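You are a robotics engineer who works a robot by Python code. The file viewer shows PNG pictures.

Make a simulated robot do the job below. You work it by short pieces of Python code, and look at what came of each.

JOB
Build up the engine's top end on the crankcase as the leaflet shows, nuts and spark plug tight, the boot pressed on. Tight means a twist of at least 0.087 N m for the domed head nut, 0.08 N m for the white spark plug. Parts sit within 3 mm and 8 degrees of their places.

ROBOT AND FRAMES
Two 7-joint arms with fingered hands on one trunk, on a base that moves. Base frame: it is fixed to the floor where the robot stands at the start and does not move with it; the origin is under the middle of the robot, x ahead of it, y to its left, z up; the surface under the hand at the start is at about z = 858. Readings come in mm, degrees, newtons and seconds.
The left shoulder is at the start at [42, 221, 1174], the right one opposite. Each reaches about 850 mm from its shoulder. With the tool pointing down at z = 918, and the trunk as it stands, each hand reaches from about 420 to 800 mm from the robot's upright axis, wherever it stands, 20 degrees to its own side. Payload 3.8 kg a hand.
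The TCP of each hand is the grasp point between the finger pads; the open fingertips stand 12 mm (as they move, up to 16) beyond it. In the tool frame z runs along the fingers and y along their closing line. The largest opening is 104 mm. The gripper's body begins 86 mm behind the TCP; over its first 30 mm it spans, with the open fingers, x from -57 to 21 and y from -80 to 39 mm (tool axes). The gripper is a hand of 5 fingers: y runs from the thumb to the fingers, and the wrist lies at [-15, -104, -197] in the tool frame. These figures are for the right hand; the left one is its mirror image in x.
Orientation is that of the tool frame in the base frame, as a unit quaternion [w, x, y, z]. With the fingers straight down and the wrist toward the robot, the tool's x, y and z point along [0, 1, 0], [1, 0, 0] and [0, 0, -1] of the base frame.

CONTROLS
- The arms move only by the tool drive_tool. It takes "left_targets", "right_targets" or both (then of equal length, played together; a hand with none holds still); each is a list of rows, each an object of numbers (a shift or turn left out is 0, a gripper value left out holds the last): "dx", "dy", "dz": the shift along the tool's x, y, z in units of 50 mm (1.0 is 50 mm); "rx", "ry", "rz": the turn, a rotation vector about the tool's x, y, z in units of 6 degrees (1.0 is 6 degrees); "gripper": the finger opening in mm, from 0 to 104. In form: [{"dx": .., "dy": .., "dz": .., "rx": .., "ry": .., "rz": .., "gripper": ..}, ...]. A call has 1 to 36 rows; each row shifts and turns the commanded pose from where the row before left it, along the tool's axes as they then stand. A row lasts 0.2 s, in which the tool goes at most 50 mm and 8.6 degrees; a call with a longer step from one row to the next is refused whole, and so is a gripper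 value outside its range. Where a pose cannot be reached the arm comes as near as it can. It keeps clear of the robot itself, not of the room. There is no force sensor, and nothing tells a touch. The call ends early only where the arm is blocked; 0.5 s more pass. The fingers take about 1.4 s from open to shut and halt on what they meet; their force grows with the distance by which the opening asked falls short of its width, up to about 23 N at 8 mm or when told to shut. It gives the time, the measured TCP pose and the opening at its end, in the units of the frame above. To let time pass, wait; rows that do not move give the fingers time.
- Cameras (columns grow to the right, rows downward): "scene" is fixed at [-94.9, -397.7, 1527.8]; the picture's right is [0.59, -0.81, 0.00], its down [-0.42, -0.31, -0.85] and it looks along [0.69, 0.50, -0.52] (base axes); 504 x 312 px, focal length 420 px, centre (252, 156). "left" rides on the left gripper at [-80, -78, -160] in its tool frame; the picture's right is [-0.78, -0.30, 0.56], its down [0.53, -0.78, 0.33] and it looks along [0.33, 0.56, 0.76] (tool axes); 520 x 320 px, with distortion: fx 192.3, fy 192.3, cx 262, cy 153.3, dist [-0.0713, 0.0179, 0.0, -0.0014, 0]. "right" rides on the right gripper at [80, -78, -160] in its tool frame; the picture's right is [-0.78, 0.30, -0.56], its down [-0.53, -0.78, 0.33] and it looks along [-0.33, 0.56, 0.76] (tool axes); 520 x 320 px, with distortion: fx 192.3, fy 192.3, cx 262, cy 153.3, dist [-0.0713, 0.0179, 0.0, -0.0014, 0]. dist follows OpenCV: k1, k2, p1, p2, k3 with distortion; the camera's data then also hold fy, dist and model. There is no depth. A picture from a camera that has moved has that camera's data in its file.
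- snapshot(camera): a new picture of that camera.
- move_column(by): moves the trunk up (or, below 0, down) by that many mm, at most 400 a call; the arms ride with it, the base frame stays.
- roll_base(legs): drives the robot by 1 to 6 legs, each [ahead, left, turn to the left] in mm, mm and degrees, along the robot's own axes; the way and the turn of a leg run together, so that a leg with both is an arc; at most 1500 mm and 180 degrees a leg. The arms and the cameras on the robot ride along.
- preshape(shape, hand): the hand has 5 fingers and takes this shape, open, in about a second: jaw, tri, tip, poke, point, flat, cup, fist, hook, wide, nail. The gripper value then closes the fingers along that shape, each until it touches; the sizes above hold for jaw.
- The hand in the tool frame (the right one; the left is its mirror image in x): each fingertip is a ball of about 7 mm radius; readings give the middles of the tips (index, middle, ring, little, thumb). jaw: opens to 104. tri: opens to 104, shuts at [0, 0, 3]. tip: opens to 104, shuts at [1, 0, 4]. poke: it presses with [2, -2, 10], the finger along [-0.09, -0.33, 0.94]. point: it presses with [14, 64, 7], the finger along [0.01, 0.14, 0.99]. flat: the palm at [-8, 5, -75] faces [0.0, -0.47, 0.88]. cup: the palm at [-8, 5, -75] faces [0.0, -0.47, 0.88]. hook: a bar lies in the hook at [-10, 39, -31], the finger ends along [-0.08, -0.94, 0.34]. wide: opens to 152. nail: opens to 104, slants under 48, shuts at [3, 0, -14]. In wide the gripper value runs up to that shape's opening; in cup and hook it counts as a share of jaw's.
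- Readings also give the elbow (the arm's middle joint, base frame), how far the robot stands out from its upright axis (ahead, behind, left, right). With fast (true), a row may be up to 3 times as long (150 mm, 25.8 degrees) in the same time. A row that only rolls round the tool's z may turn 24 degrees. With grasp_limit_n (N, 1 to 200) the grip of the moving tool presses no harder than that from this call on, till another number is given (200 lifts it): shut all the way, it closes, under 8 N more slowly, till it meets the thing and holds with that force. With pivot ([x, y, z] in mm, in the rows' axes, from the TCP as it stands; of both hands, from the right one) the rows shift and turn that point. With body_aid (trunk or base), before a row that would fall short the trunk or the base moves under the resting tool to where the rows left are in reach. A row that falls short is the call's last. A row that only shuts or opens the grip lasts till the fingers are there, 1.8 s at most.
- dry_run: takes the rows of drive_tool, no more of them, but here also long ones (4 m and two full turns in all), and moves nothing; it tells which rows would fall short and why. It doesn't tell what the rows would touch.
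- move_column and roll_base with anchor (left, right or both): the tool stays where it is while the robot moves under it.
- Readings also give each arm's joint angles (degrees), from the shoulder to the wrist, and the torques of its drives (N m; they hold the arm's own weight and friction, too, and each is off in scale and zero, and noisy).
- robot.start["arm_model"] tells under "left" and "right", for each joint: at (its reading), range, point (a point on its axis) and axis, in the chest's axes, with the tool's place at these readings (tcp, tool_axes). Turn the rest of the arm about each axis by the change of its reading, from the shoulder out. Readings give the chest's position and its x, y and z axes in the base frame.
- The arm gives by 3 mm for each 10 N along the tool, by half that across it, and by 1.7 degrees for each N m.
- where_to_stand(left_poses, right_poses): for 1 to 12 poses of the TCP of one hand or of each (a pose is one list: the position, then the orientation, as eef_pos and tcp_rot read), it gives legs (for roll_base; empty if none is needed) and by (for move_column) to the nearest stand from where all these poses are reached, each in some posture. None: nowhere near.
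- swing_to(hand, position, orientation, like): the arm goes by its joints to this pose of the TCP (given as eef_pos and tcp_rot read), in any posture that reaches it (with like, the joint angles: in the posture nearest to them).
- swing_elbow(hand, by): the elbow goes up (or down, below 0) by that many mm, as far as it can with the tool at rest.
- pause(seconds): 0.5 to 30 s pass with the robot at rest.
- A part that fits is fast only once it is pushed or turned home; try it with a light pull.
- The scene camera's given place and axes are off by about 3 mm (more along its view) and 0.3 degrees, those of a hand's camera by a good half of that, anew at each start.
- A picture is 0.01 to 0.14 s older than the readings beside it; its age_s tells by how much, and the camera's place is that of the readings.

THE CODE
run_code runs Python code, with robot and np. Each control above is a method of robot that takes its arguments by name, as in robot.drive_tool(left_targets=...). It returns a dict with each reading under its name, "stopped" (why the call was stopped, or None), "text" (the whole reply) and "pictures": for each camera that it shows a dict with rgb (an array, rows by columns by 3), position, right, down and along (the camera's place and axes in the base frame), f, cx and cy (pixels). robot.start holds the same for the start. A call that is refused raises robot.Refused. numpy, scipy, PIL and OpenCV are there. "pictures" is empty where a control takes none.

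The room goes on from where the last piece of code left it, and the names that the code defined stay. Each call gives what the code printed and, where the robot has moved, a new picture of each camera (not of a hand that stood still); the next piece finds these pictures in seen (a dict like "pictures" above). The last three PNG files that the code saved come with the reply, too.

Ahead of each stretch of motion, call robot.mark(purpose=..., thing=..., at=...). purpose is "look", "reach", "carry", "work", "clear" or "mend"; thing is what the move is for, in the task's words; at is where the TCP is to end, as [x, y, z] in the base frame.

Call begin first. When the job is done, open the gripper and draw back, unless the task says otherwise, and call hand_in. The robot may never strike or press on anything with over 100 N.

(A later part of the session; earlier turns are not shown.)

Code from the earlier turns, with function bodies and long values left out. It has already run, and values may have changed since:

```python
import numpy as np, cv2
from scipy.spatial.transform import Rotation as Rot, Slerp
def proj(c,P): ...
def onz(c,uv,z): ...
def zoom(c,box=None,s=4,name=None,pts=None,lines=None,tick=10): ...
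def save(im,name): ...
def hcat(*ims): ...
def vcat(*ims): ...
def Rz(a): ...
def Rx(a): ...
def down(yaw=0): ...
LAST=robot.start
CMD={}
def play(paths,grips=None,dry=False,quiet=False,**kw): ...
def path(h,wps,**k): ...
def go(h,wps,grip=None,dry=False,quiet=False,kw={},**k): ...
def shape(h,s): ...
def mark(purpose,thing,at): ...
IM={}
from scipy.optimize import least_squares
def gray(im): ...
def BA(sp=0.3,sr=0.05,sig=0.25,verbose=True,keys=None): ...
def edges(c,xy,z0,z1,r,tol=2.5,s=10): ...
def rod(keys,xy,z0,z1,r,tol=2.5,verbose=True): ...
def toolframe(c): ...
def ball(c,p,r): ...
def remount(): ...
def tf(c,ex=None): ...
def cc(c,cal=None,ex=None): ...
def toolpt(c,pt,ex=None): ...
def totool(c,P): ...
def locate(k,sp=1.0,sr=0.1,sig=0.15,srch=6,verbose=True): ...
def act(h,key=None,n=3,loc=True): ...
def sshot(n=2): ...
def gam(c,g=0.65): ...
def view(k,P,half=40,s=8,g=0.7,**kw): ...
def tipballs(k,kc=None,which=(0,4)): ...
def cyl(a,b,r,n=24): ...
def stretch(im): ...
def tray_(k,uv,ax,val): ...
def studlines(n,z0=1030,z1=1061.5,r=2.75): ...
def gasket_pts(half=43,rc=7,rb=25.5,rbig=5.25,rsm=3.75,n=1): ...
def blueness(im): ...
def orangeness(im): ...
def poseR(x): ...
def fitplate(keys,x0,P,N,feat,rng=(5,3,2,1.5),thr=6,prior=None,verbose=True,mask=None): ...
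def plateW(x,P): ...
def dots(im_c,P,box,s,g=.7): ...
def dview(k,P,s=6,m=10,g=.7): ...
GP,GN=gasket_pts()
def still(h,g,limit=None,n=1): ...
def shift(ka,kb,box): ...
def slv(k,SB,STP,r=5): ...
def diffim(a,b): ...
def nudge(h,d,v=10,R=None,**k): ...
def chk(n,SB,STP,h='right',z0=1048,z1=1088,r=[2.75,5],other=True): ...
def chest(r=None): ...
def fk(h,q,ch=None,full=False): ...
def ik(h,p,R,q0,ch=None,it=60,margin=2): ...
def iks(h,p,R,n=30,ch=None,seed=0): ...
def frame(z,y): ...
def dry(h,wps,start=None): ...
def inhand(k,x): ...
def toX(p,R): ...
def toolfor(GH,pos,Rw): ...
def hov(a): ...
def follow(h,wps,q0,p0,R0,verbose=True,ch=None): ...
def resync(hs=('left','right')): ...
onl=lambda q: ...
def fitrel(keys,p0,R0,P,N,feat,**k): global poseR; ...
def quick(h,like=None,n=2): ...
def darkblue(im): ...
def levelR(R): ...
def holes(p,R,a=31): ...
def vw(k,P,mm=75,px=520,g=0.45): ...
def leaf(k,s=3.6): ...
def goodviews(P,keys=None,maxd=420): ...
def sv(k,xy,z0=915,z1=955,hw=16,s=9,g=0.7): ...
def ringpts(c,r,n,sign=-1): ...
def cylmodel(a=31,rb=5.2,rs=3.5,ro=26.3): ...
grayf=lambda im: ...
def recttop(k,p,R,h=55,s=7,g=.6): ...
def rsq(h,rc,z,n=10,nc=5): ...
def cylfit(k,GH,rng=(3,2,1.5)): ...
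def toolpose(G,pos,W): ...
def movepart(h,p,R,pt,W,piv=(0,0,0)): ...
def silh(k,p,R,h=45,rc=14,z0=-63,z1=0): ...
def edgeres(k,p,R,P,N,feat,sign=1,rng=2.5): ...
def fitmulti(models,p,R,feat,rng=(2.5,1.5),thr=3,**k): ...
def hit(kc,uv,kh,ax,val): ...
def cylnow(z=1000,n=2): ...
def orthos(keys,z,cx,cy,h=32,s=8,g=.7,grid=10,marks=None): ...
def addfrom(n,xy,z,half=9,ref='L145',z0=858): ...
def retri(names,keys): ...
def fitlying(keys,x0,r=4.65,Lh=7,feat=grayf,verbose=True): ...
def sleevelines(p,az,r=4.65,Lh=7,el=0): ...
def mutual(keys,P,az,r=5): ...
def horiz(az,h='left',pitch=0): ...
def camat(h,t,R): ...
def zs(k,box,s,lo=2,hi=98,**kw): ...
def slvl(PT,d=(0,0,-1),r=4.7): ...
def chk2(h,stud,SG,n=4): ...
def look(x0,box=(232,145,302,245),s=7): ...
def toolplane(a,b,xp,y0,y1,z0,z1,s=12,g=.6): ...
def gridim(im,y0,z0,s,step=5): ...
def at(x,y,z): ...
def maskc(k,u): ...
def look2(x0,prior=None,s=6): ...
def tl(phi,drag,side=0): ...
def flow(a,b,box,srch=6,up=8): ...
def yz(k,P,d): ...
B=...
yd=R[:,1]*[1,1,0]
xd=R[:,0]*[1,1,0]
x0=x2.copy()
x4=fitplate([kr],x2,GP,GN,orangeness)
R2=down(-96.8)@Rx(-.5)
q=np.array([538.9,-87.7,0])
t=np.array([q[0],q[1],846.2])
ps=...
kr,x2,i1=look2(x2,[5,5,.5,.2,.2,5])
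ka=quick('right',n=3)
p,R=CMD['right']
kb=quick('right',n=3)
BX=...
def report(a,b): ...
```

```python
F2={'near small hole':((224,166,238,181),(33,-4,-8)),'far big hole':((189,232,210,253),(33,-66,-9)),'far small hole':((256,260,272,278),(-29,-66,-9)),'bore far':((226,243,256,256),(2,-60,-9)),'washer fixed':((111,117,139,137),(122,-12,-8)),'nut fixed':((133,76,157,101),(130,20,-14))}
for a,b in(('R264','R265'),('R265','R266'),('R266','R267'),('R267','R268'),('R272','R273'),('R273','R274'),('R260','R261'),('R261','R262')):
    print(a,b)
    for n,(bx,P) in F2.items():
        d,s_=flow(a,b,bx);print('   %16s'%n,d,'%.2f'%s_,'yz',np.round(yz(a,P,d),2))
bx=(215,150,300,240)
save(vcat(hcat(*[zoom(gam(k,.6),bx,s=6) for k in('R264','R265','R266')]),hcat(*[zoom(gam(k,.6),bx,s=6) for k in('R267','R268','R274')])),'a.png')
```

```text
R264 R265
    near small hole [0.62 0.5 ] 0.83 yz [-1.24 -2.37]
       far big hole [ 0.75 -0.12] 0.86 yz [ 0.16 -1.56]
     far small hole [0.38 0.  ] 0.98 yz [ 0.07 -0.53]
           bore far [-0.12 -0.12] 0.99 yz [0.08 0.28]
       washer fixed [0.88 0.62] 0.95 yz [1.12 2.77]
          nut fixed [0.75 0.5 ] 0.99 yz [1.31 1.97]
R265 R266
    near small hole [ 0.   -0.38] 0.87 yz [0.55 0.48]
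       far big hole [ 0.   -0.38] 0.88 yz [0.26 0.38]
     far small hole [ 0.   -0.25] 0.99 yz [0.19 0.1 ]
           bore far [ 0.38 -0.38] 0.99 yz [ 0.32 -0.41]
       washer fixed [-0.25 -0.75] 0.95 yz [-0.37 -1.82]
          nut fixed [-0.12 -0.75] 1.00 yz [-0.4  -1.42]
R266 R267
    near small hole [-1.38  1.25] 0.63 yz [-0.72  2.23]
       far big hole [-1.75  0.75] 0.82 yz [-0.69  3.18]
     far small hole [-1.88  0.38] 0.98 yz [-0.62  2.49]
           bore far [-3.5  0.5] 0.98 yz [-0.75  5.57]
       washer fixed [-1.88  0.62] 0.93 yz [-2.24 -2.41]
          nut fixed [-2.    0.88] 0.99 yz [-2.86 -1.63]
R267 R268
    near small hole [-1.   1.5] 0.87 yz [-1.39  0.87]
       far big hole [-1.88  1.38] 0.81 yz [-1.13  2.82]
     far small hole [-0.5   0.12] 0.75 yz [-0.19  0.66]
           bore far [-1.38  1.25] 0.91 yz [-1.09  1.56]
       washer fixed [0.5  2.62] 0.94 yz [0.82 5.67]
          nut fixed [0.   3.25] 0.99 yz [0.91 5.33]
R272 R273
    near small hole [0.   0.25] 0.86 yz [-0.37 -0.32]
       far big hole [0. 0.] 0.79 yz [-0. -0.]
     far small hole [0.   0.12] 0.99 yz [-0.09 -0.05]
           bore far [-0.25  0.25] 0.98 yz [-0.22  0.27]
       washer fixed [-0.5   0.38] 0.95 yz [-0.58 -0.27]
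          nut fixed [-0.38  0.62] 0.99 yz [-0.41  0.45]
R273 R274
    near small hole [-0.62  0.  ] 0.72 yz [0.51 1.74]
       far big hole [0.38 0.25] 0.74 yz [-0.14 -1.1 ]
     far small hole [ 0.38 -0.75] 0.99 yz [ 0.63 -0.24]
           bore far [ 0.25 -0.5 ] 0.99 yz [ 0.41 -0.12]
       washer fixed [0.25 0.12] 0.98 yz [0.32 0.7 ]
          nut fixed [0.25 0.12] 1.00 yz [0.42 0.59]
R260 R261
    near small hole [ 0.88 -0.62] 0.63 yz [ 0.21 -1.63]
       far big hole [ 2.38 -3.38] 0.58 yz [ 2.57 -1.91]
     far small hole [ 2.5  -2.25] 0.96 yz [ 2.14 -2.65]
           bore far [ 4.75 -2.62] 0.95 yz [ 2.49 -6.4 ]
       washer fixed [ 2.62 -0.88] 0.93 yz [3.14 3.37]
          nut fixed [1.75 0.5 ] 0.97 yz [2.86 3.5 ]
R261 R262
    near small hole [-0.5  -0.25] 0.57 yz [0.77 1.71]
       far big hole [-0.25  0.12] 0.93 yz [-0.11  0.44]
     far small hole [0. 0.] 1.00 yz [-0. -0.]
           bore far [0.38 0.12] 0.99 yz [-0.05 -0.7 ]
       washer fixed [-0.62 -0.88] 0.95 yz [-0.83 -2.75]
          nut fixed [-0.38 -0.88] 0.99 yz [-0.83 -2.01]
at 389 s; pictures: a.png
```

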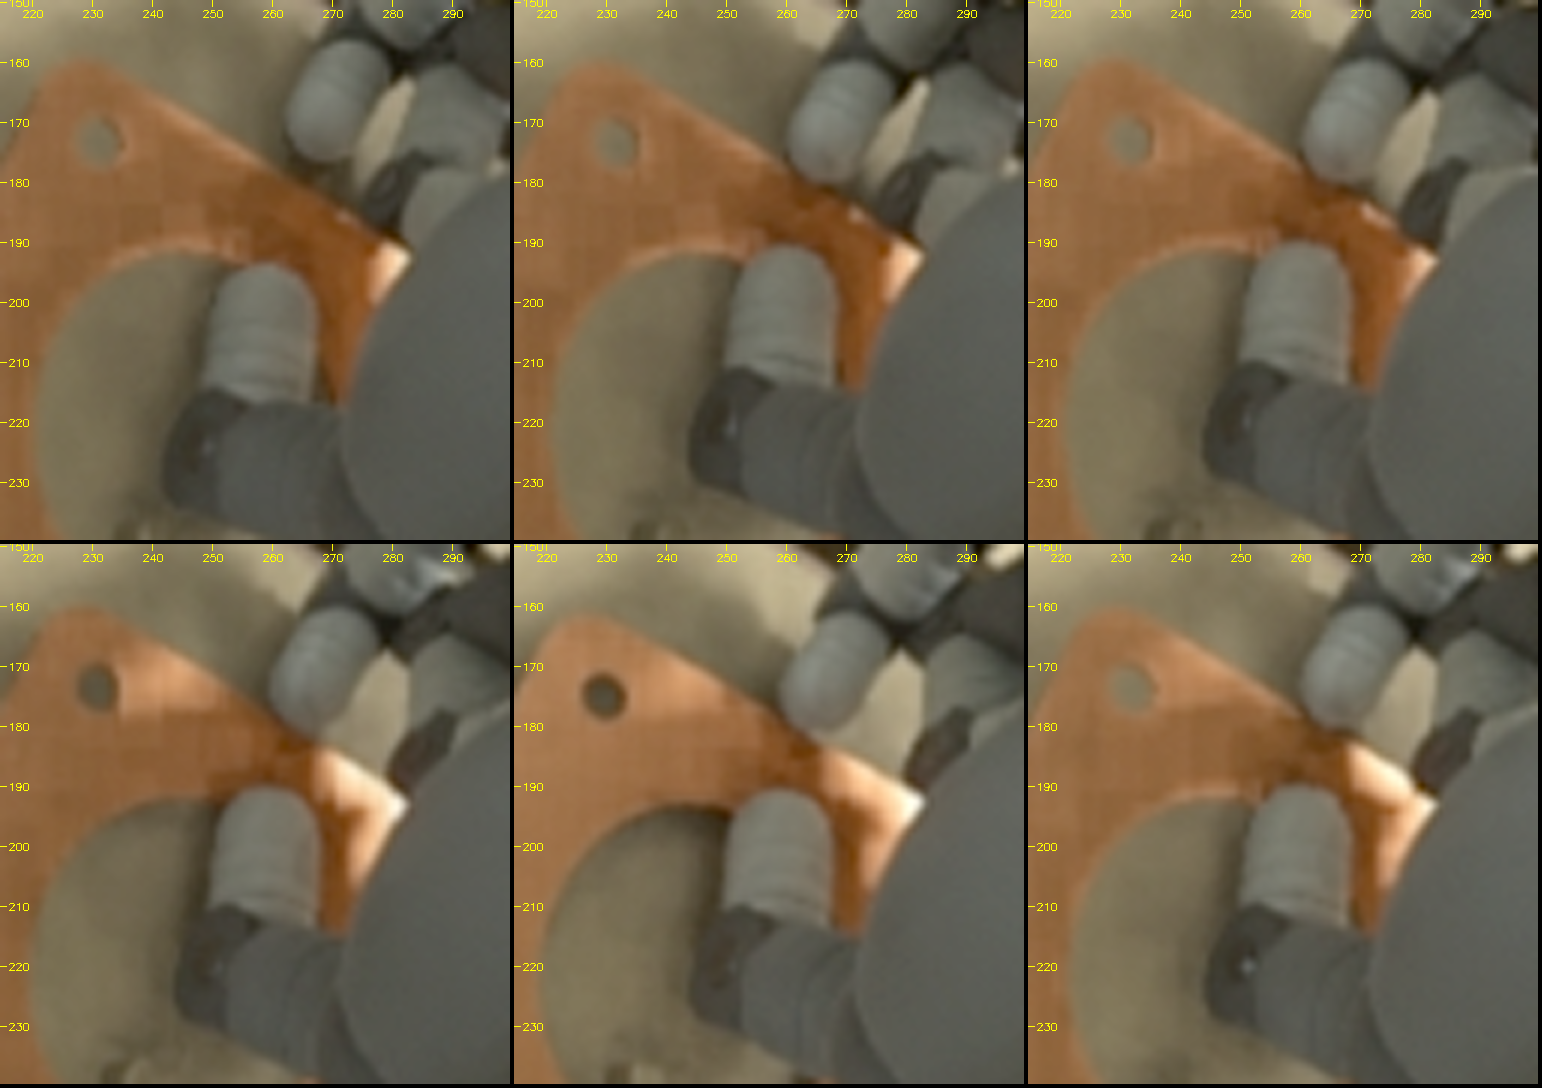

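```python
xk=np.array([536.3,-123.8,859.3,0,0,83.6])
p,R=CMD['right'];R2=down(xk[5]-180)@Rx(-.5);pv=np.array([2.6,-.6,0]);off=np.array([-.8,-2.8,0])
rim=plateW(xk,[[-34.25,0,0]])[0];t=at(rim[0],rim[1],856);print(rim,t)
mark('mend','orange gasket',t)
ps=path('right',[(p+[0,-3,11],None),(t+[0,3,6],R2),(t,R2)],v=20,blend=6)
play({'right':ps},{'right':[22]})
kr=quick('right',n=3);x2=fitplate([kr],xk,GP,GN,orangeness,prior=[5,5,.7,.2,.2,5])
print('rim in tool',totool(kr,plateW(x2,[[-34.25,0,0]])[0]))
save(dview(kr,plateW(x2,GP),s=6,m=25,g=.6),'a.png')
```

```text
[ 532.48 -157.84  859.3 ] [ 530.63 -155.34  856.  ]
right pos [ 529.5 -158.6  859.3] err [-1.13 -3.26  3.3 ] rot err [-0.2  -0.13 -0.37] grip 21.7 nail q [  68.   43.  -90.   84. -130.  102.  -39.]
t 390.4 stopped None
plate [ 535.89 -124.29  860.01    0.06    0.32   83.99] n [('R286', 100)] med 0.15 sd [0.09 0.04 0.16 0.15 0.22 0.08]
rim in tool [ 2.76 -0.56 -0.9 ]
at 390 s; pictures: scene, right, a.png
```

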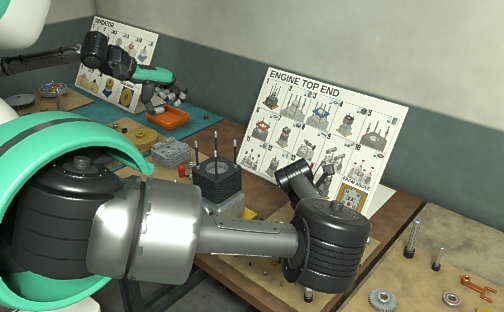

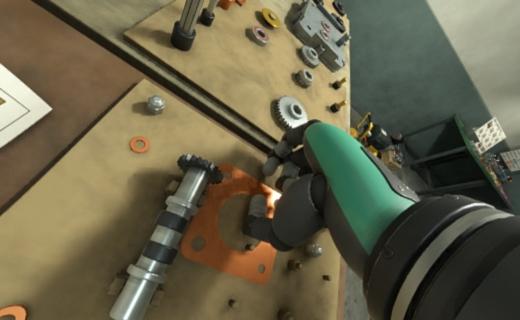

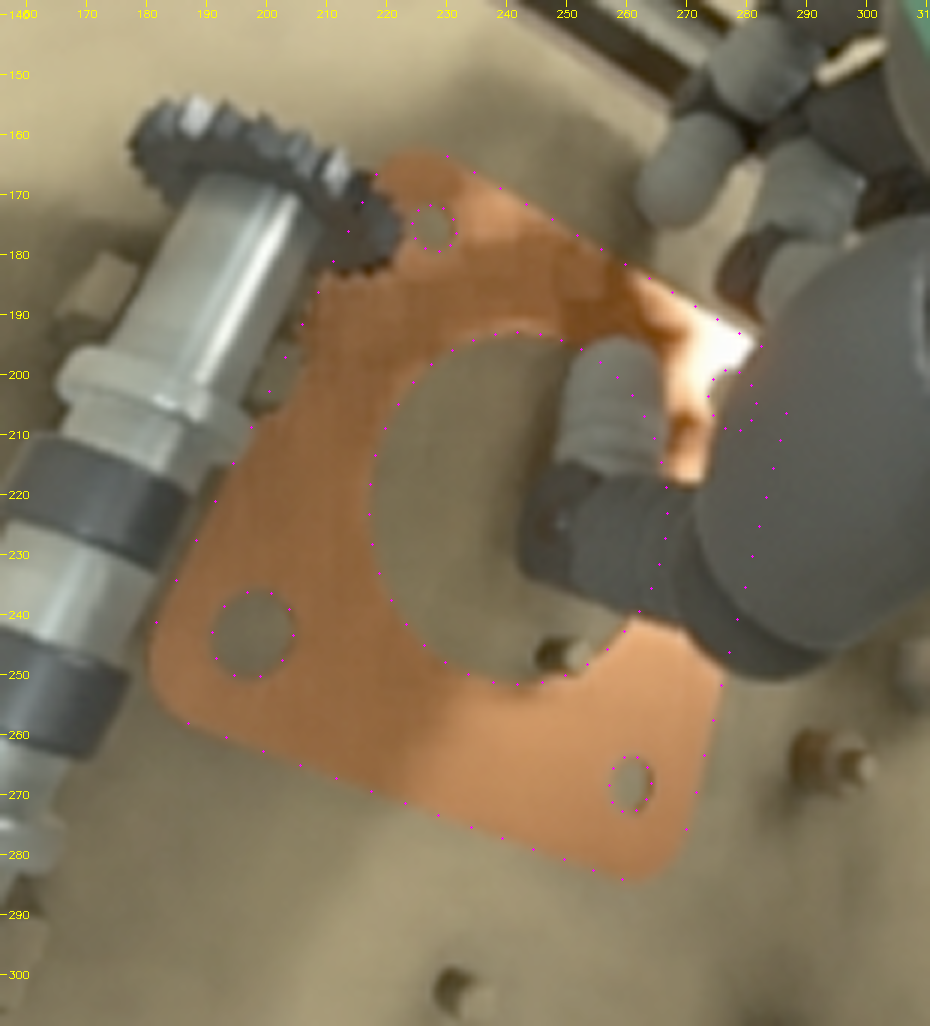

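```python
p,R=CMD['right'];q=p+R@np.array([.2,-.3,0])
mark('mend','orange gasket',[q[0],q[1],844.8])
play({'right':[(np.array([q[0],q[1],z]),R) for z in(851,847,844.8)]})
k0,x2,i0=look(x2)
still('right',0,5,1);still('right',0,10,1)
k1,xa,i1=look(x2)
p,R=CMD['right']
go('right',[(p+[0,0,6],None)],v=3,ease=False,kw=dict(grasp_limit_n=8));print(LAST['right_fingertips'][0],LAST['right_fingertips'][4])
k2,xb,i2=look(xa)
def fing(a,b):
    print(a,b,' | '.join('%s %s %.2f'%(n,np.round(yz(a,P,flow(a,b,bx)[0]),1),flow(a,b,bx)[1]) for n,(bx,P) in B.items()))
fing(k1,k2)
bx=(215,150,300,240);save(hcat(*[zoom(gam(k,.6),bx,s=6) for k in(k0,k1,k2)]),'a.png')
```

```text
right pos [ 530.7 -158.1  850.7] err [-0.16 -3.03  5.9 ] rot err [-0.32 -0.36 -0.36] grip 22.7 nail q [  68.   43.  -90.   82. -131.  100.  -39.]
t 391.6 stopped None
plate [ 536.67 -124.29  859.5    -0.29   -0.2    84.  ] n [('R287', 102)] med 0.28 sd [0.13 0.04 0.2  0.27 0.32 0.1 ]
R287 rim in tool [ 2.47  0.09 -8.66] far [  1.49 -68.39  -9.84]
right pos [ 531.2 -158.   851.4] err [ 0.34 -2.93  6.6 ] rot err [-0.21 -0.36 -0.36] grip 14.4 nail q [  68.   43.  -90.   82. -131.  100.  -39.]
t 392.2 stopped None
   tips [2.1, 13.9, -13.9] [-9.7, -4.0, -47.8] [1.9, -15.2, -14.7]
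right pos [ 530.3 -157.8  850.8] err [-0.56 -2.73  6.  ] rot err [-0.21 -0.36 -0.25] grip 14.3 nail q [  68.   43.  -90.   82. -131.  100.  -39.]
t 392.9 stopped None
   tips [3.2, 14.4, -15.4] [-8.5, -3.7, -52.8] [3.3, -15.0, -16.0]
plate [ 536.37 -123.7   859.76   -0.21   -0.11   84.28] n [('R288', 98)] med 0.20 sd [0.12 0.04 0.21 0.25 0.28 0.09]
R288 rim in tool [ 2.7  -0.23 -8.88] far [  1.44 -68.71  -9.83]
right pos [ 529.6 -157.   850.7] err [-1.26 -1.93 -0.1 ] rot err [-0.2  -0.13 -0.25] grip 11.5 nail q [  68.   43.  -90.   83. -130.  101.  -39.]
t 393.9 stopped None
[3.2, 13.5, -13.2] [1.8, -14.9, -15.6]
plate [ 534.96 -122.33  859.06   -0.19   -1.68   85.22] n [('R289', 103)] med 0.28 sd [0.12 0.04 0.22 0.26 0.29 0.1 ]
R289 rim in tool [ 2.47 -0.74 -7.35] far [  0.1  -69.14 -10.34]
R288 R289 thumb knuckle [-0.  -0.6] 0.97 | thumb link [-0. -0.] 0.99 | index DIP [-1.9 -0.4] 0.97 | index tip [-0.2  1.2] 0.71
at 394 s; pictures: scene, right, a.png
```

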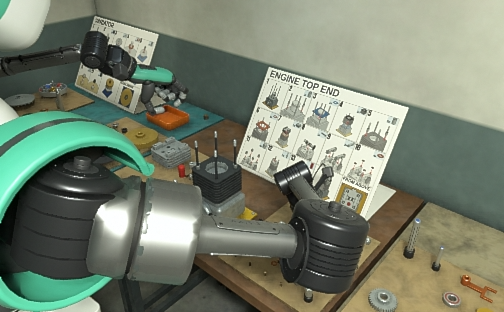

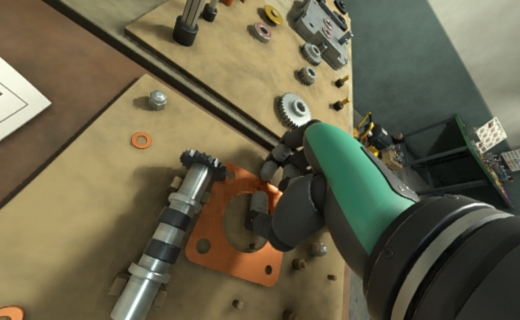

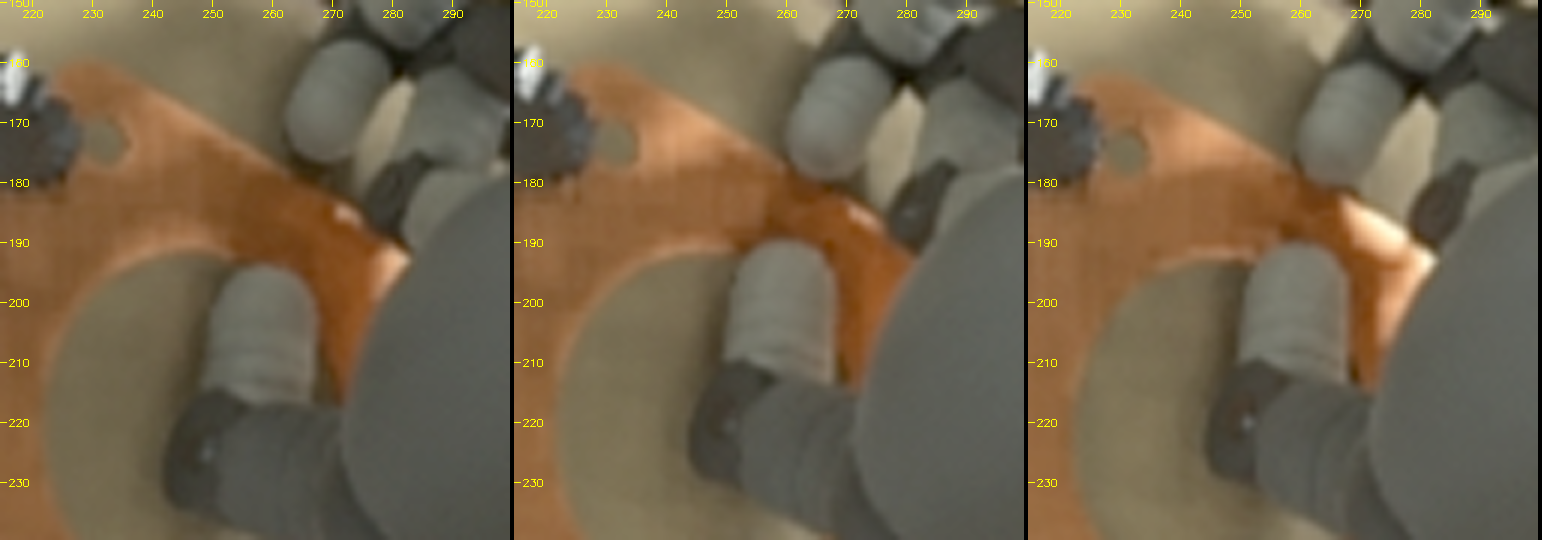

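```python
def relloc(k,ref,zg=860,maskfn=None,verbose=True):
    """sets IM[k]['ex'] so that the still background matches picture ref (small moves)"""
    a=gray(IM[ref]['rgb']).astype(np.uint8);b=gray(IM[k]['rgb']);b=np.clip(b*a.mean()/b.mean(),0,255).astype(np.uint8)
    ca=cc(ref);m=np.zeros_like(a);m[8:-8,8:-8]=255
    hand=np.array([(240,150),(300,115),(330,115),(420,190),(520,225),(520,320),(345,320),(330,255),(240,255)])
    if ca['cam']=='left': hand[:,0]=523-hand[:,0]
    cv2.fillPoly(m,[hand],0)
    if maskfn is not None: m[maskfn(ca)]=0
    pts=cv2.goodFeaturesToTrack(a,150,.004,7,mask=m)[:,0]
    W=np.array([onz(ca,u,zg) for u in pts]);ok=(W[:,0]>415)&(np.linalg.norm(W-ca['position'],axis=1)<480)&(W[:,0]<700);pts=pts[ok];W=W[ok]
    IM[k]['ex']=IM[ref].get('ex',np.zeros(6)).copy()
    g=proj(cc(k),W).astype(np.float32)
    q,st,er=cv2.calcOpticalFlowPyrLK(a,b,pts.astype(np.float32),g.copy(),winSize=(13,13),maxLevel=1,flags=cv2.OPTFLOW_USE_INITIAL_FLOW);ok=st[:,0]>0
    e0=IM[k]['ex'].copy()
    s=least_squares(lambda e:np.r_[((proj(cc(k,None,e),W[ok])-q[ok])/.12).ravel(),(e-e0)[:3]/1.5,(e-e0)[3:]/.15],e0,loss='soft_l1',x_scale=[1,1,1,.1,.1,.1]);IM[k]['ex']=s.x
    if verbose: print(k,'vs',ref,'n',ok.sum(),'med %.2f'%np.median(np.linalg.norm(proj(cc(k),W[ok])-q[ok],axis=1)),'tool moved',tf(k)[0]-tf(ref)[0],'turn',Rot.from_matrix(tf(ref)[1].T@tf(k)[1]).as_rotvec(degrees=True),'sd',np.sqrt(np.diag(np.linalg.inv(s.jac.T@s.jac)))[:3])
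def nomask(c): return cv2.dilate((orangeness(c['rgb'])>45).astype(np.uint8),np.ones((13,13),np.uint8))>0
for ref,ks,x0 in((k0,(k0,k1,k2),x2),('R264',('R264','R265','R266','R267','R268'),np.array([521.24,-121.69,859.42,0,0,85.63]))):
    for k in ks:
        if k!=ref: relloc(k,ref,maskfn=nomask)
        x0=fitplate([k],x0,GP,GN,orangeness,verbose=False);print('    plate',x0,'z outer/inner/far',plateW(x0,[[-43,0,0],[-25.5,0,0],[43,0,0]])[:,2],'rim in tool',totool(k,plateW(x0,[[-34.25,0,0]])[0]))
```

```text
plate [ 536.67 -124.3   859.5    -0.29   -0.2    84.  ] z outer/inner/far [859.35 859.41 859.65] rim in tool [ 2.48  0.09 -8.66]
R288 vs R287 n 80 med 0.09 tool moved [-0.03  0.77 -0.1 ] turn [ 0.1  -0.   -0.03] sd [0.02 0.02 0.05]
    plate [ 536.76 -123.22  859.6    -0.28   -0.15   84.26] z outer/inner/far [859.48 859.53 859.71] rim in tool [ 2.72 -0.24 -8.89]
R289 vs R287 n 80 med 0.12 tool moved [-0.35  0.69  1.93] turn [ 0.06 -0.23 -0.04] sd [0.02 0.02 0.06]
    plate [ 535.73 -122.76  861.04   -0.1    -1.76   85.22] z outer/inner/far [859.72 860.26 862.36] rim in tool [ 2.48 -0.74 -7.36]
    plate [ 521.2  -121.7   859.38   -0.45   -0.32   85.62] z outer/inner/far [859.14 859.23 859.62] rim in tool [ 3.3  -0.69 -8.67]
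R265 vs R264 n 85 med 0.11 tool moved [0.66 0.12 0.35] turn [ 0.05  0.02 -0.  ] sd [0.01 0.02 0.06]
    plate [ 521.31 -121.79  859.57   -0.25   -0.27   85.71] z outer/inner/far [859.37 859.45 859.78] rim in tool [ 2.82 -0.45 -8.54]
R266 vs R264 n 85 med 0.10 tool moved [ 0.34  0.37 -0.1 ] turn [ 0.03  0.01 -0.02] sd [0.01 0.02 0.06]
    plate [ 521.17 -121.74  859.28   -0.3    -0.24   85.71] z outer/inner/far [859.1  859.17 859.46] rim in tool [ 3.03 -0.25 -8.72]
R267 vs R264 n 85 med 0.15 tool moved [-1.06 -0.05  2.65] turn [ 0.03 -0.27 -0.03] sd [0.01 0.02 0.07]
    plate [ 520.03 -121.69  860.42   -0.51    0.61   85.68] z outer/inner/far [860.88 860.69 859.97] rim in tool [ 3.17 -0.75 -7.63]
R268 vs R264 n 85 med 0.27 tool moved [-0.66  0.35  7.3 ] turn [-0.68 -0.29  0.01] sd [0.02 0.03 0.09]
    plate [ 520.3  -120.67  863.94    2.34    0.93   85.87] z outer/inner/far [864.64 864.35 863.25] rim in tool [ 3.13 -1.29 -6.72]
at 394 s; pictures: none, as the robot has not moved
```

```python
p,R=CMD['right'];q=p+[-.3,.3,0]
mark('mend','orange gasket',[q[0],q[1],844.8])
play({'right':[(p,R),(p,R),(np.array([q[0],q[1],847]),R),(np.array([q[0],q[1],844.8]),R)]},{'right':[20]})
k0=quick('right',n=3);x2=fitplate([k0],[535.7,-122.8,859.5,0,0,85.2],GP,GN,orangeness);print('rim in tool',totool(k0,plateW(x2,[[-34.25,0,0]])[0]),LAST['right_fingertips'][0],LAST['right_fingertips'][4])
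save(dview(k0,plateW(x2,GP),s=6,m=25,g=.6),'a.png')
```

```text
right pos [ 528.9 -158.3  850.9] err [-1.66 -3.53  6.1 ] rot err [-0.32 -0.36 -0.36] grip 20.3 nail q [  68.   43.  -90.   82. -131.  100.  -39.]
t 395.6 stopped None
plate [ 533.51 -123.24  859.39   -0.31   -0.49   86.44] n [('R290', 101)] med 0.25 sd [0.12 0.04 0.19 0.24 0.29 0.09]
rim in tool [ 2.44 -1.06 -8.19] [3.2, 16.7, -13.7] [1.7, -17.7, -15.0]
at 396 s; pictures: scene, right, a.png
```

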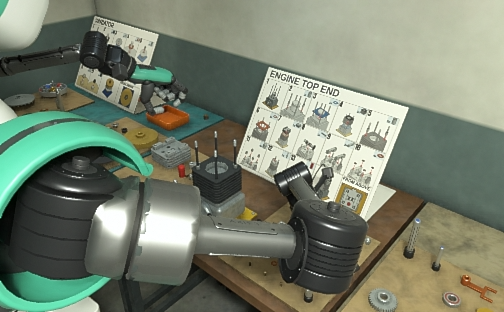

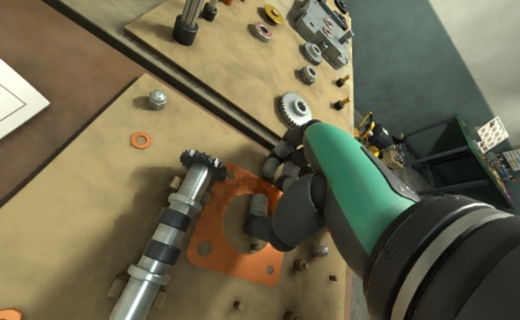

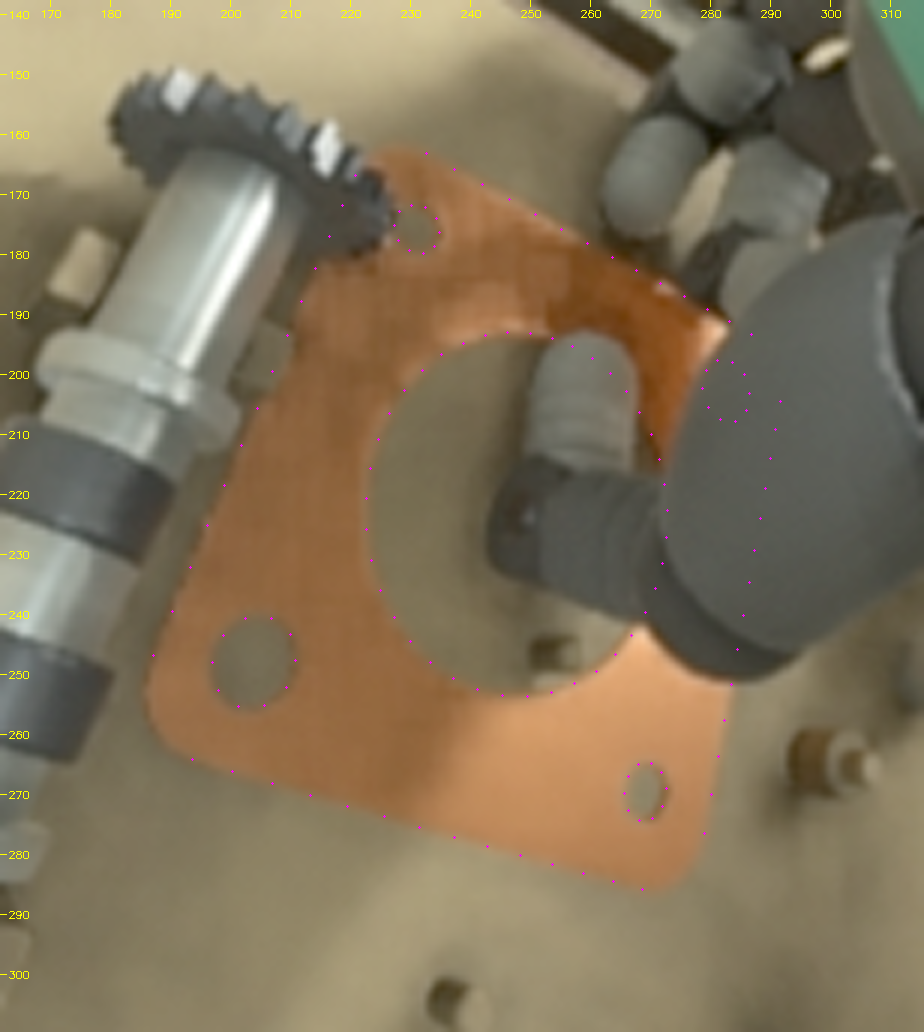

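```python
A=onz(cc(k0),(252.8,246.6),857.8);print('A',A,(A-x2[:3])@poseR(x2))
p,R=CMD['right'];R2=Rz(2.4)@R
play({'right':[(p,R2)]},{'right':[0]},grasp_limit_n=5);still('right',0,10,1)
p,R=CMD['right'];yd=R[:,1]*[1,1,0];xd=R[:,0]*[1,1,0]
ps=[(p+[0,0,z]+yd*d+xd*s_,R) for z,d,s_ in((4,0,0),(9.8,0,-1),(15.6,2,-2),(16,15,-2))]
mark('carry','orange gasket',ps[-1][0])
play({'right':ps},grasp_limit_n=6)
kr=quick('right',n=3);print(LAST['right_fingertips'][0],LAST['right_fingertips'][4])
save(zoom(gam(kr,.6),(170,130,310,300),s=6),'a.png')
```

```text
A [ 524.21 -104.66  857.8 ] [17.95 10.44 -1.69]
right pos [ 529.5 -158.9  851.4] err [-1.06 -4.13  6.6 ] rot err [-0.32 -0.35 -0.36] grip 15.1 nail q [  68.   44.  -90.   84. -132.  100.  -41.]
t 396.2 stopped None
right pos [ 530.  -159.   850.5] err [-0.56 -4.23  5.7 ] rot err [-0.31 -0.24 -0.36] grip 14.9 nail q [  68.   43.  -90.   84. -132.  100.  -41.]
t 396.9 stopped None
   tips [3.0, 13.9, -14.7] [-8.5, -3.1, -52.8] [3.8, -15.0, -15.9]
right pos [ 526.5 -171.9  863. ] err [-1.02 -2.31  2.2 ] rot err [-0.18  0.22 -0.24] grip 0.0 nail q [  69.   46.  -90.   86. -131.  100.  -42.]
t 398.2 stopped None
[4.2, 6.1, -13.1] [1.7, -9.3, -14.5]
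at 398 s; pictures: scene, right, a.png
```

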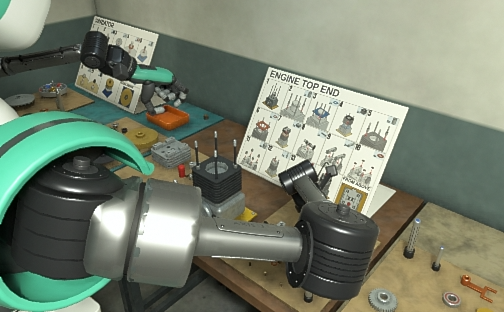

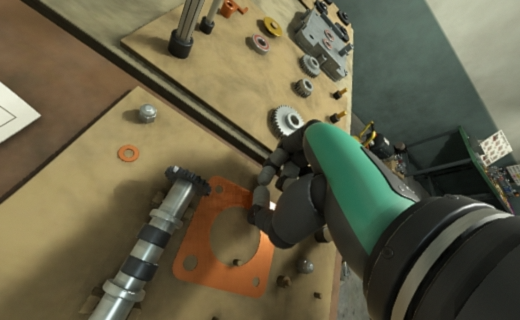

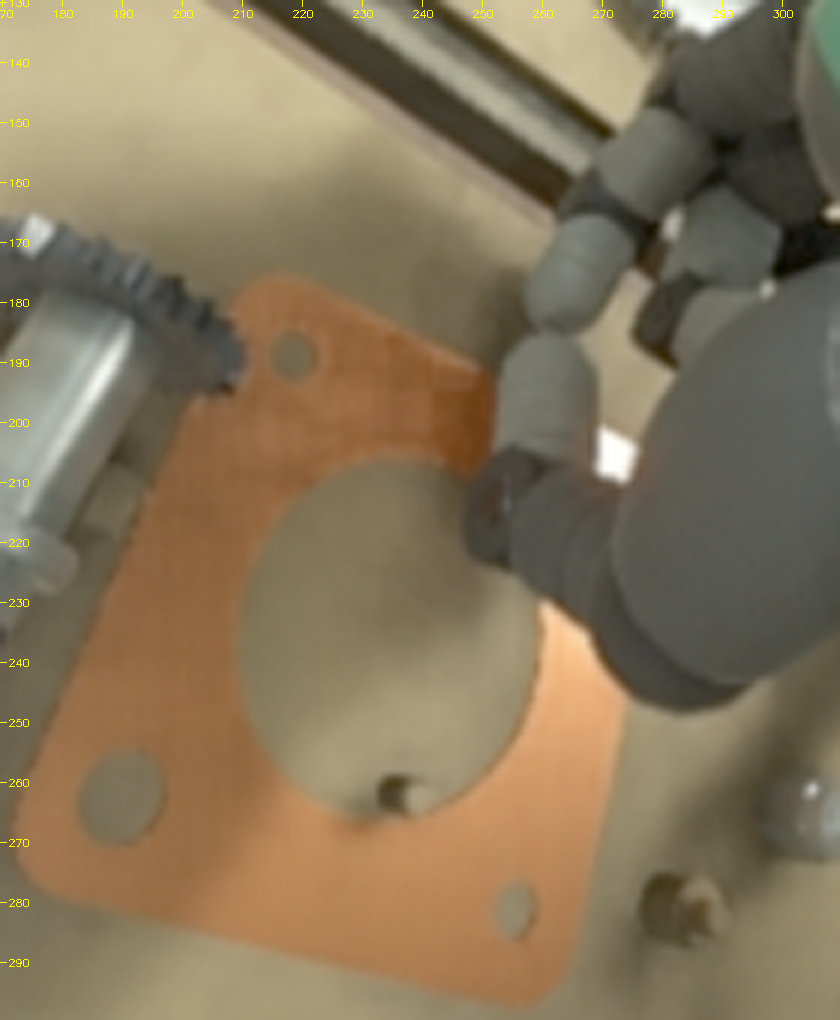

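```python
x2=fitplate([kr],[531,-126,859.3,0,0,87.5],GP,GN,orangeness)
p,R=CMD['right'];R2=down(x2[5]-180)
e=plateW(x2,[[-41.5,0,0]])[0];pv=np.array([2,-2,10.]);off=np.array([-1,-2.8,0]);t=at(e[0],e[1],877);print(e,t)
mark('mend','orange gasket',t)
go('right',[(t,R2)],v=10,ease=False);shape('right','poke')
kr=quick('right',n=3);x2=fitplate([kr],x2,GP,GN,orangeness)
T=np.array(LAST['right_fingertips']);print('ball in plate',(toolpt(IM[kr],T[0])-x2[:3])@poseR(x2))
save(zoom(gam(kr,.6),(170,130,320,300),s=6,lines=tipballs(kr)),'a.png')
```

```text
plate [ 532.16 -125.02  859.1    -0.42   -0.27   89.48] n [('R291', 107)] med 0.20 sd [0.09 0.04 0.18 0.22 0.32 0.08]
[ 531.78 -166.52  858.9 ] [ 530.76 -165.7   877.  ]
right pos [ 529.9 -168.7  878.9] err [-0.86 -3.    1.9 ] rot err [-0.34 -0.11 -0.05] grip 0.0 nail q [  70.   48.  -90.   89. -131.  100.  -45.]
t 399.1 stopped None
right pos [ 530.2 -168.5  878.5] err [-0.56 -2.8   1.5 ] rot err [-0.34 -0.11 -0.05] grip 0.0 poke q [  70.   48.  -90.   89. -131.  100.  -45.]
   tips [[1.9, 4.5, 4.1], [-9.0, -3.3, -41.6], [-25.5, -6.6, -51.2], [-39.0, -9.8, -57.1], [10.0, 1.4, -38.5]]
t 400.7 stopped None
plate [ 532.23 -125.75  858.28   -0.26   -0.36   89.33] n [('R292', 111)] med 0.18 sd [0.1  0.04 0.22 0.27 0.37 0.09]
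ball in plate [-47.19  -0.47  16.46]
at 401 s; pictures: scene, right, a.png
```

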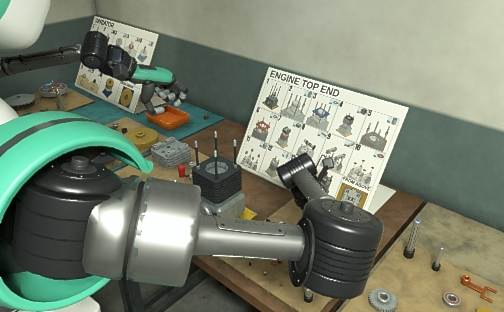

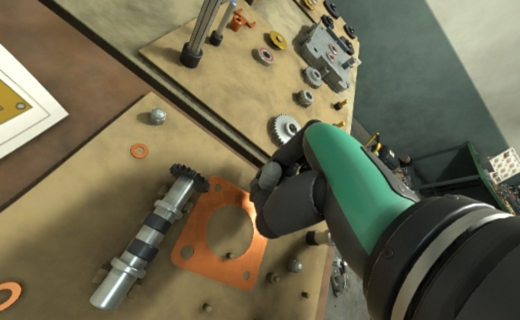

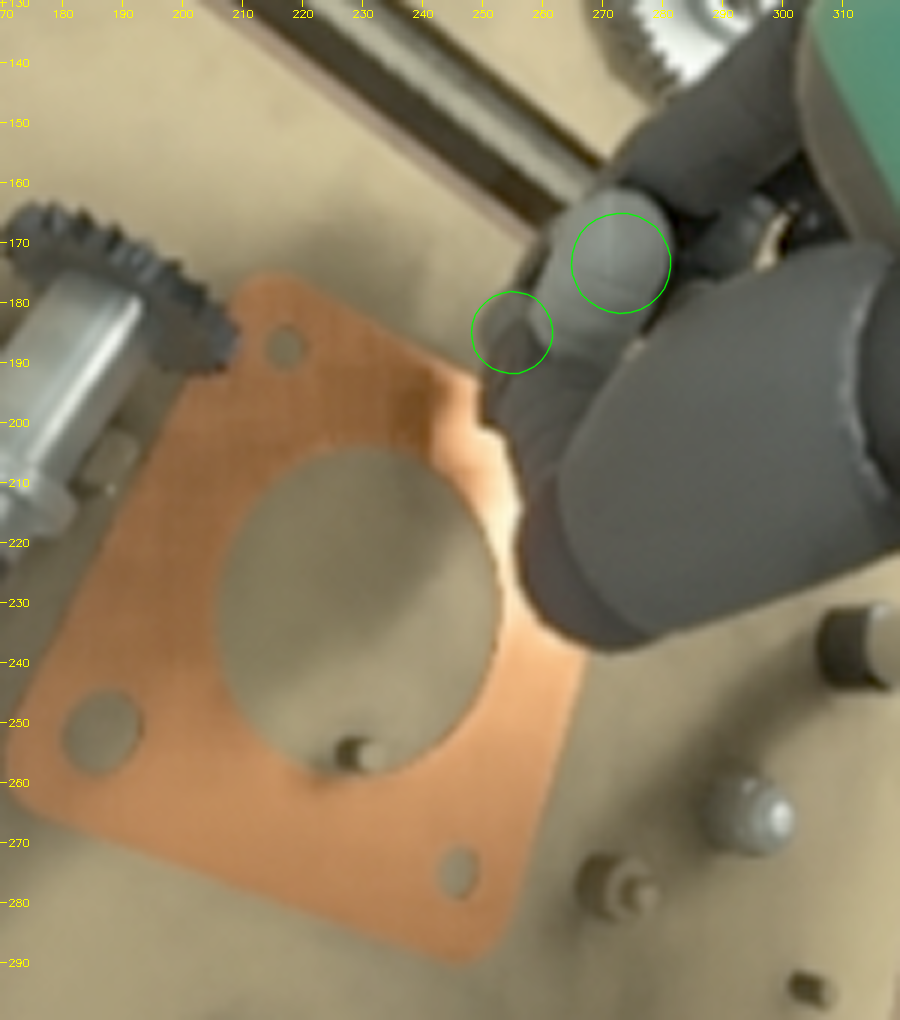

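```python
p,R=CMD['right'];R2=R@Rx(-6);bp=np.array([1.9,4.5,4.1])
b=toolpt(IM[kr],bp);tgt=plateW(x2,[[-42.3,0,0]])[0];d=np.r_[(tgt-b)[:2],0]
q=p+R@bp-R2@bp+d
mark('mend','orange gasket',q+[0,0,-18])
ps=path('right',[(q+[0,0,-4],R2)],v=5,w=4,ease=False)+[(q+[0,0,z],R2) for z in(-9,-13,-16.5,-19)]
play({'right':ps});print(LAST['right_joint torques'])
k1=quick('right',n=3);xa=fitplate([k1],x2+[0,0,1,0,0,0],GP,GN,orangeness)
T=np.array(LAST['right_fingertips']);print(T[0],'ball in plate',(toolpt(IM[k1],T[0])-xa[:3])@poseR(xa),'z outer/far',plateW(xa,[[-43,0,0],[43,0,0]])[:,2])
save(zoom(gam(k1,.6),(170,130,320,310),s=6,lines=tipballs(k1)),'a.png')
```

```text
right pos [ 529.5 -164.4  868.7] err [-0.93 -4.1  11.19] rot err [-0.77 -0.61 -0.25] grip 0.0 poke q [  70.   43.  -93.   86. -135.  104.  -42.]
t 402.3 stopped None
[5.69, -0.48, 3.28, 0.5, 0.99, -1.63, -0.23]
plate [ 532.48 -125.16  859.34   -0.18   -0.87   89.23] n [('R293', 100)] med 0.20 sd [0.11 0.07 0.22 0.27 0.31 0.09]
[ 2.  -1.2  2.7] ball in plate [-38.3    0.39   7.15] z outer/far [858.69 860.  ]
at 402 s; pictures: scene, right, a.png
```

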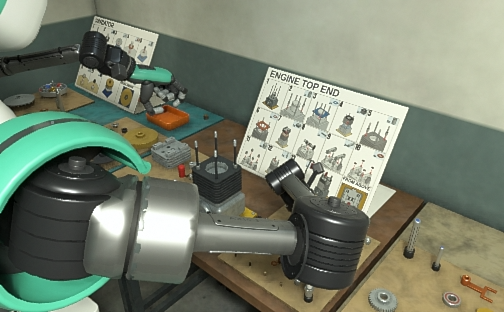

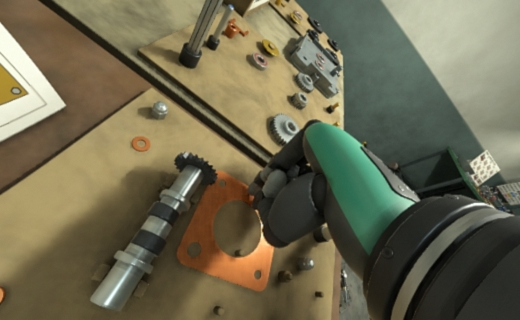

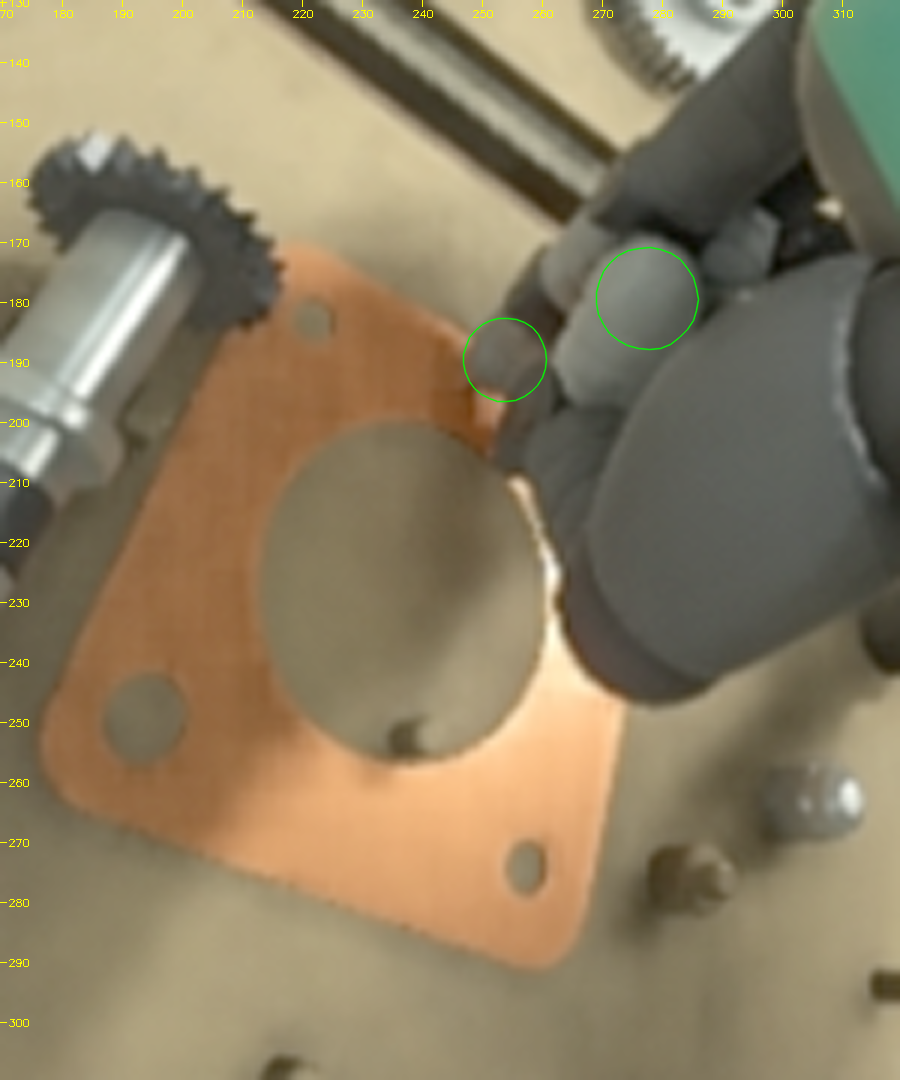

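```python
R2=down(xa[5]-180);pv=np.array([1.5,-.5,0]);off=np.array([-1,-2.5,0]);t=at(xa[0],xa[1],880)
p,R=CMD['right'];mark('mend','orange gasket',t)
go('right',[(p+[0,0,19],None),(t,R2)],v=22,blend=8);shape('right','nail')
still('right',80,200,1)
kr=quick('right',n=3);x2=fitplate([kr],xa,GP,GN,orangeness);print(LAST['right_fingertips'],totool(kr,x2[:3]))
save(zoom(gam(kr,.6),(170,110,330,300),s=6,lines=tipballs(kr)),'a.png')
```

```text
right pos [ 531.7 -124.2  881.4] err [-0.27 -1.06  1.4 ] rot err [-0.34  0.12 -0.03] grip 0.0 poke q [  70.   42.  -89.   88. -130.  104.  -41.]
t 403.4 stopped None
right pos [ 531.6 -124.5  881.8] err [-0.37 -1.36  1.8 ] rot err [-0.34  0.12 -0.03] grip 95.6 nail q [  70.   42.  -89.   88. -130.  104.  -41.]
   tips [[0.0, 52.5, 4.3], [-9.3, -3.3, -46.7], [-25.4, -6.8, -54.4], [-35.5, -9.2, -62.3], [0.5, -57.5, 1.6]]
t 404.3 stopped None
right pos [ 531.6 -124.5  881.7] err [-0.37 -1.36  1.7 ] rot err [-0.34  0.12 -0.03] grip 86.4 nail q [  70.   42.  -89.   88. -130.  104.  -41.]
t 407.1 stopped None
   tips [0.6, 45.2, 5.2] [-9.3, -3.3, -46.7] [0.1, -47.6, 3.3]
plate [ 531.47 -124.71  858.6     0.69    0.54   89.42] n [('R294', 74)] med 0.18 sd [0.19 0.23 0.59 0.51 0.48 0.15]
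[[0.6, 45.2, 5.2], [-9.3, -3.3, -46.7], [-25.4, -6.8, -54.4], [-36.7, -8.6, -62.5], [0.1, -47.6, 3.3]] [-0.18  0.09 23.11]
at 407 s; pictures: scene, right, a.png
```

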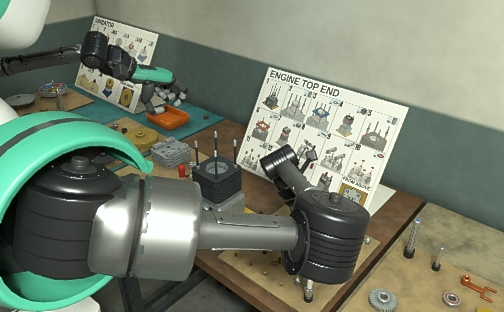

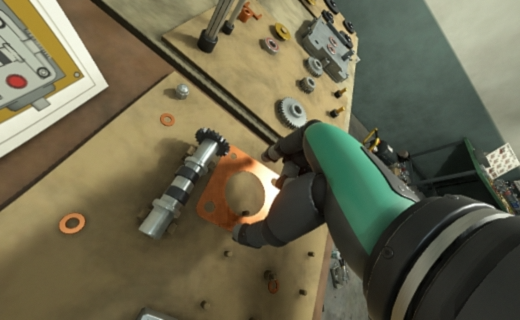

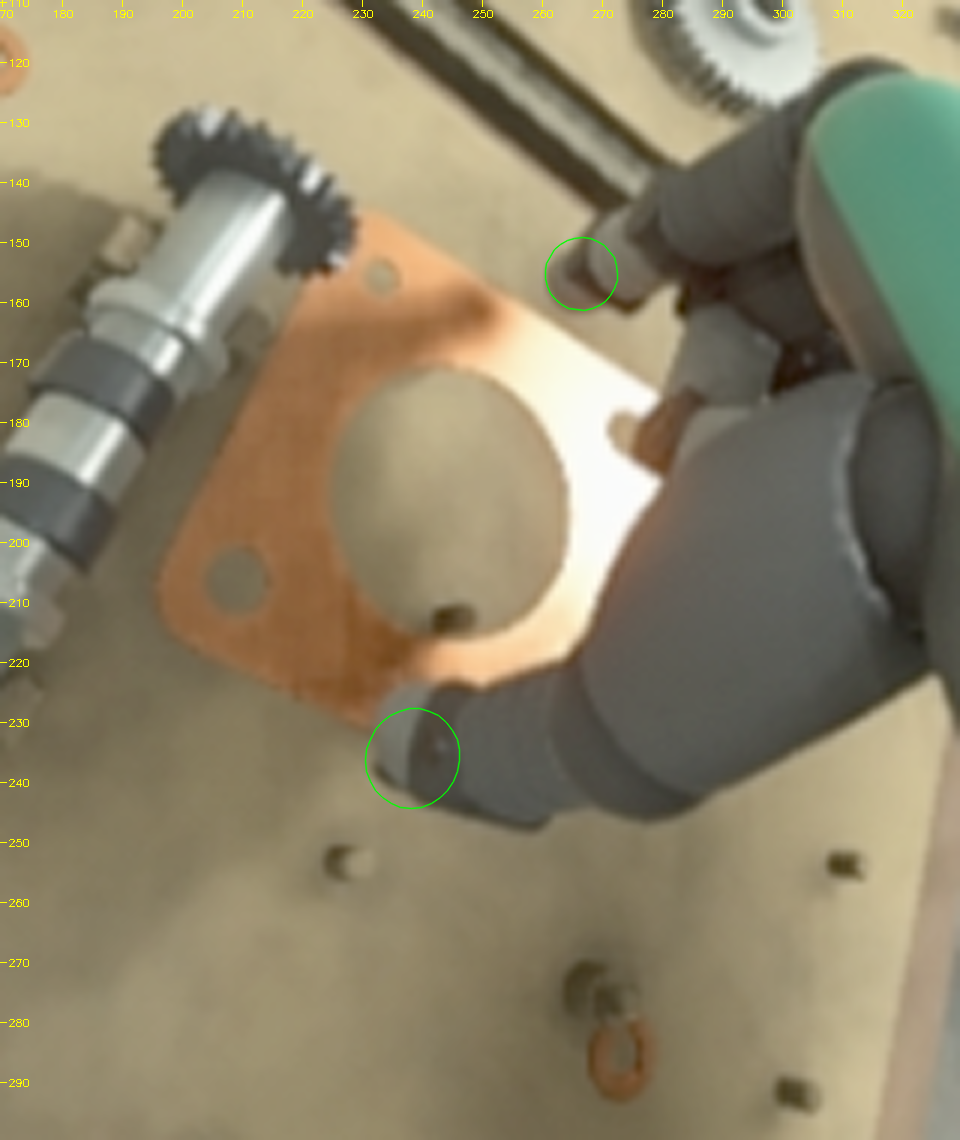

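```python
still('right',66,200,1)
k1=quick('right',n=3);print(LAST['right_fingertips'])
save(hcat(zoom(gam(kr,.6),(215,125,320,260),s=7,lines=tipballs(kr)),zoom(gam(k1,.6),(215,125,320,260),s=7,lines=tipballs(k1))),'a.png')
```

```text
right pos [ 531.6 -124.5  881.7] err [-0.37 -1.36  1.7 ] rot err [-0.34  0.12 -0.03] grip 65.2 nail q [  70.   42.  -89.   88. -130.  104.  -41.]
t 408.4 stopped None
   tips [0.2, 39.8, 0.1] [-9.6, -4.3, -46.8] [-0.3, -39.9, -1.1]
[[0.2, 39.8, 0.1], [-9.6, -4.3, -46.8], [-25.4, -6.8, -54.4], [-36.7, -8.6, -62.5], [-0.3, -39.9, -1.1]]
at 408 s; pictures: scene, right, a.png
```

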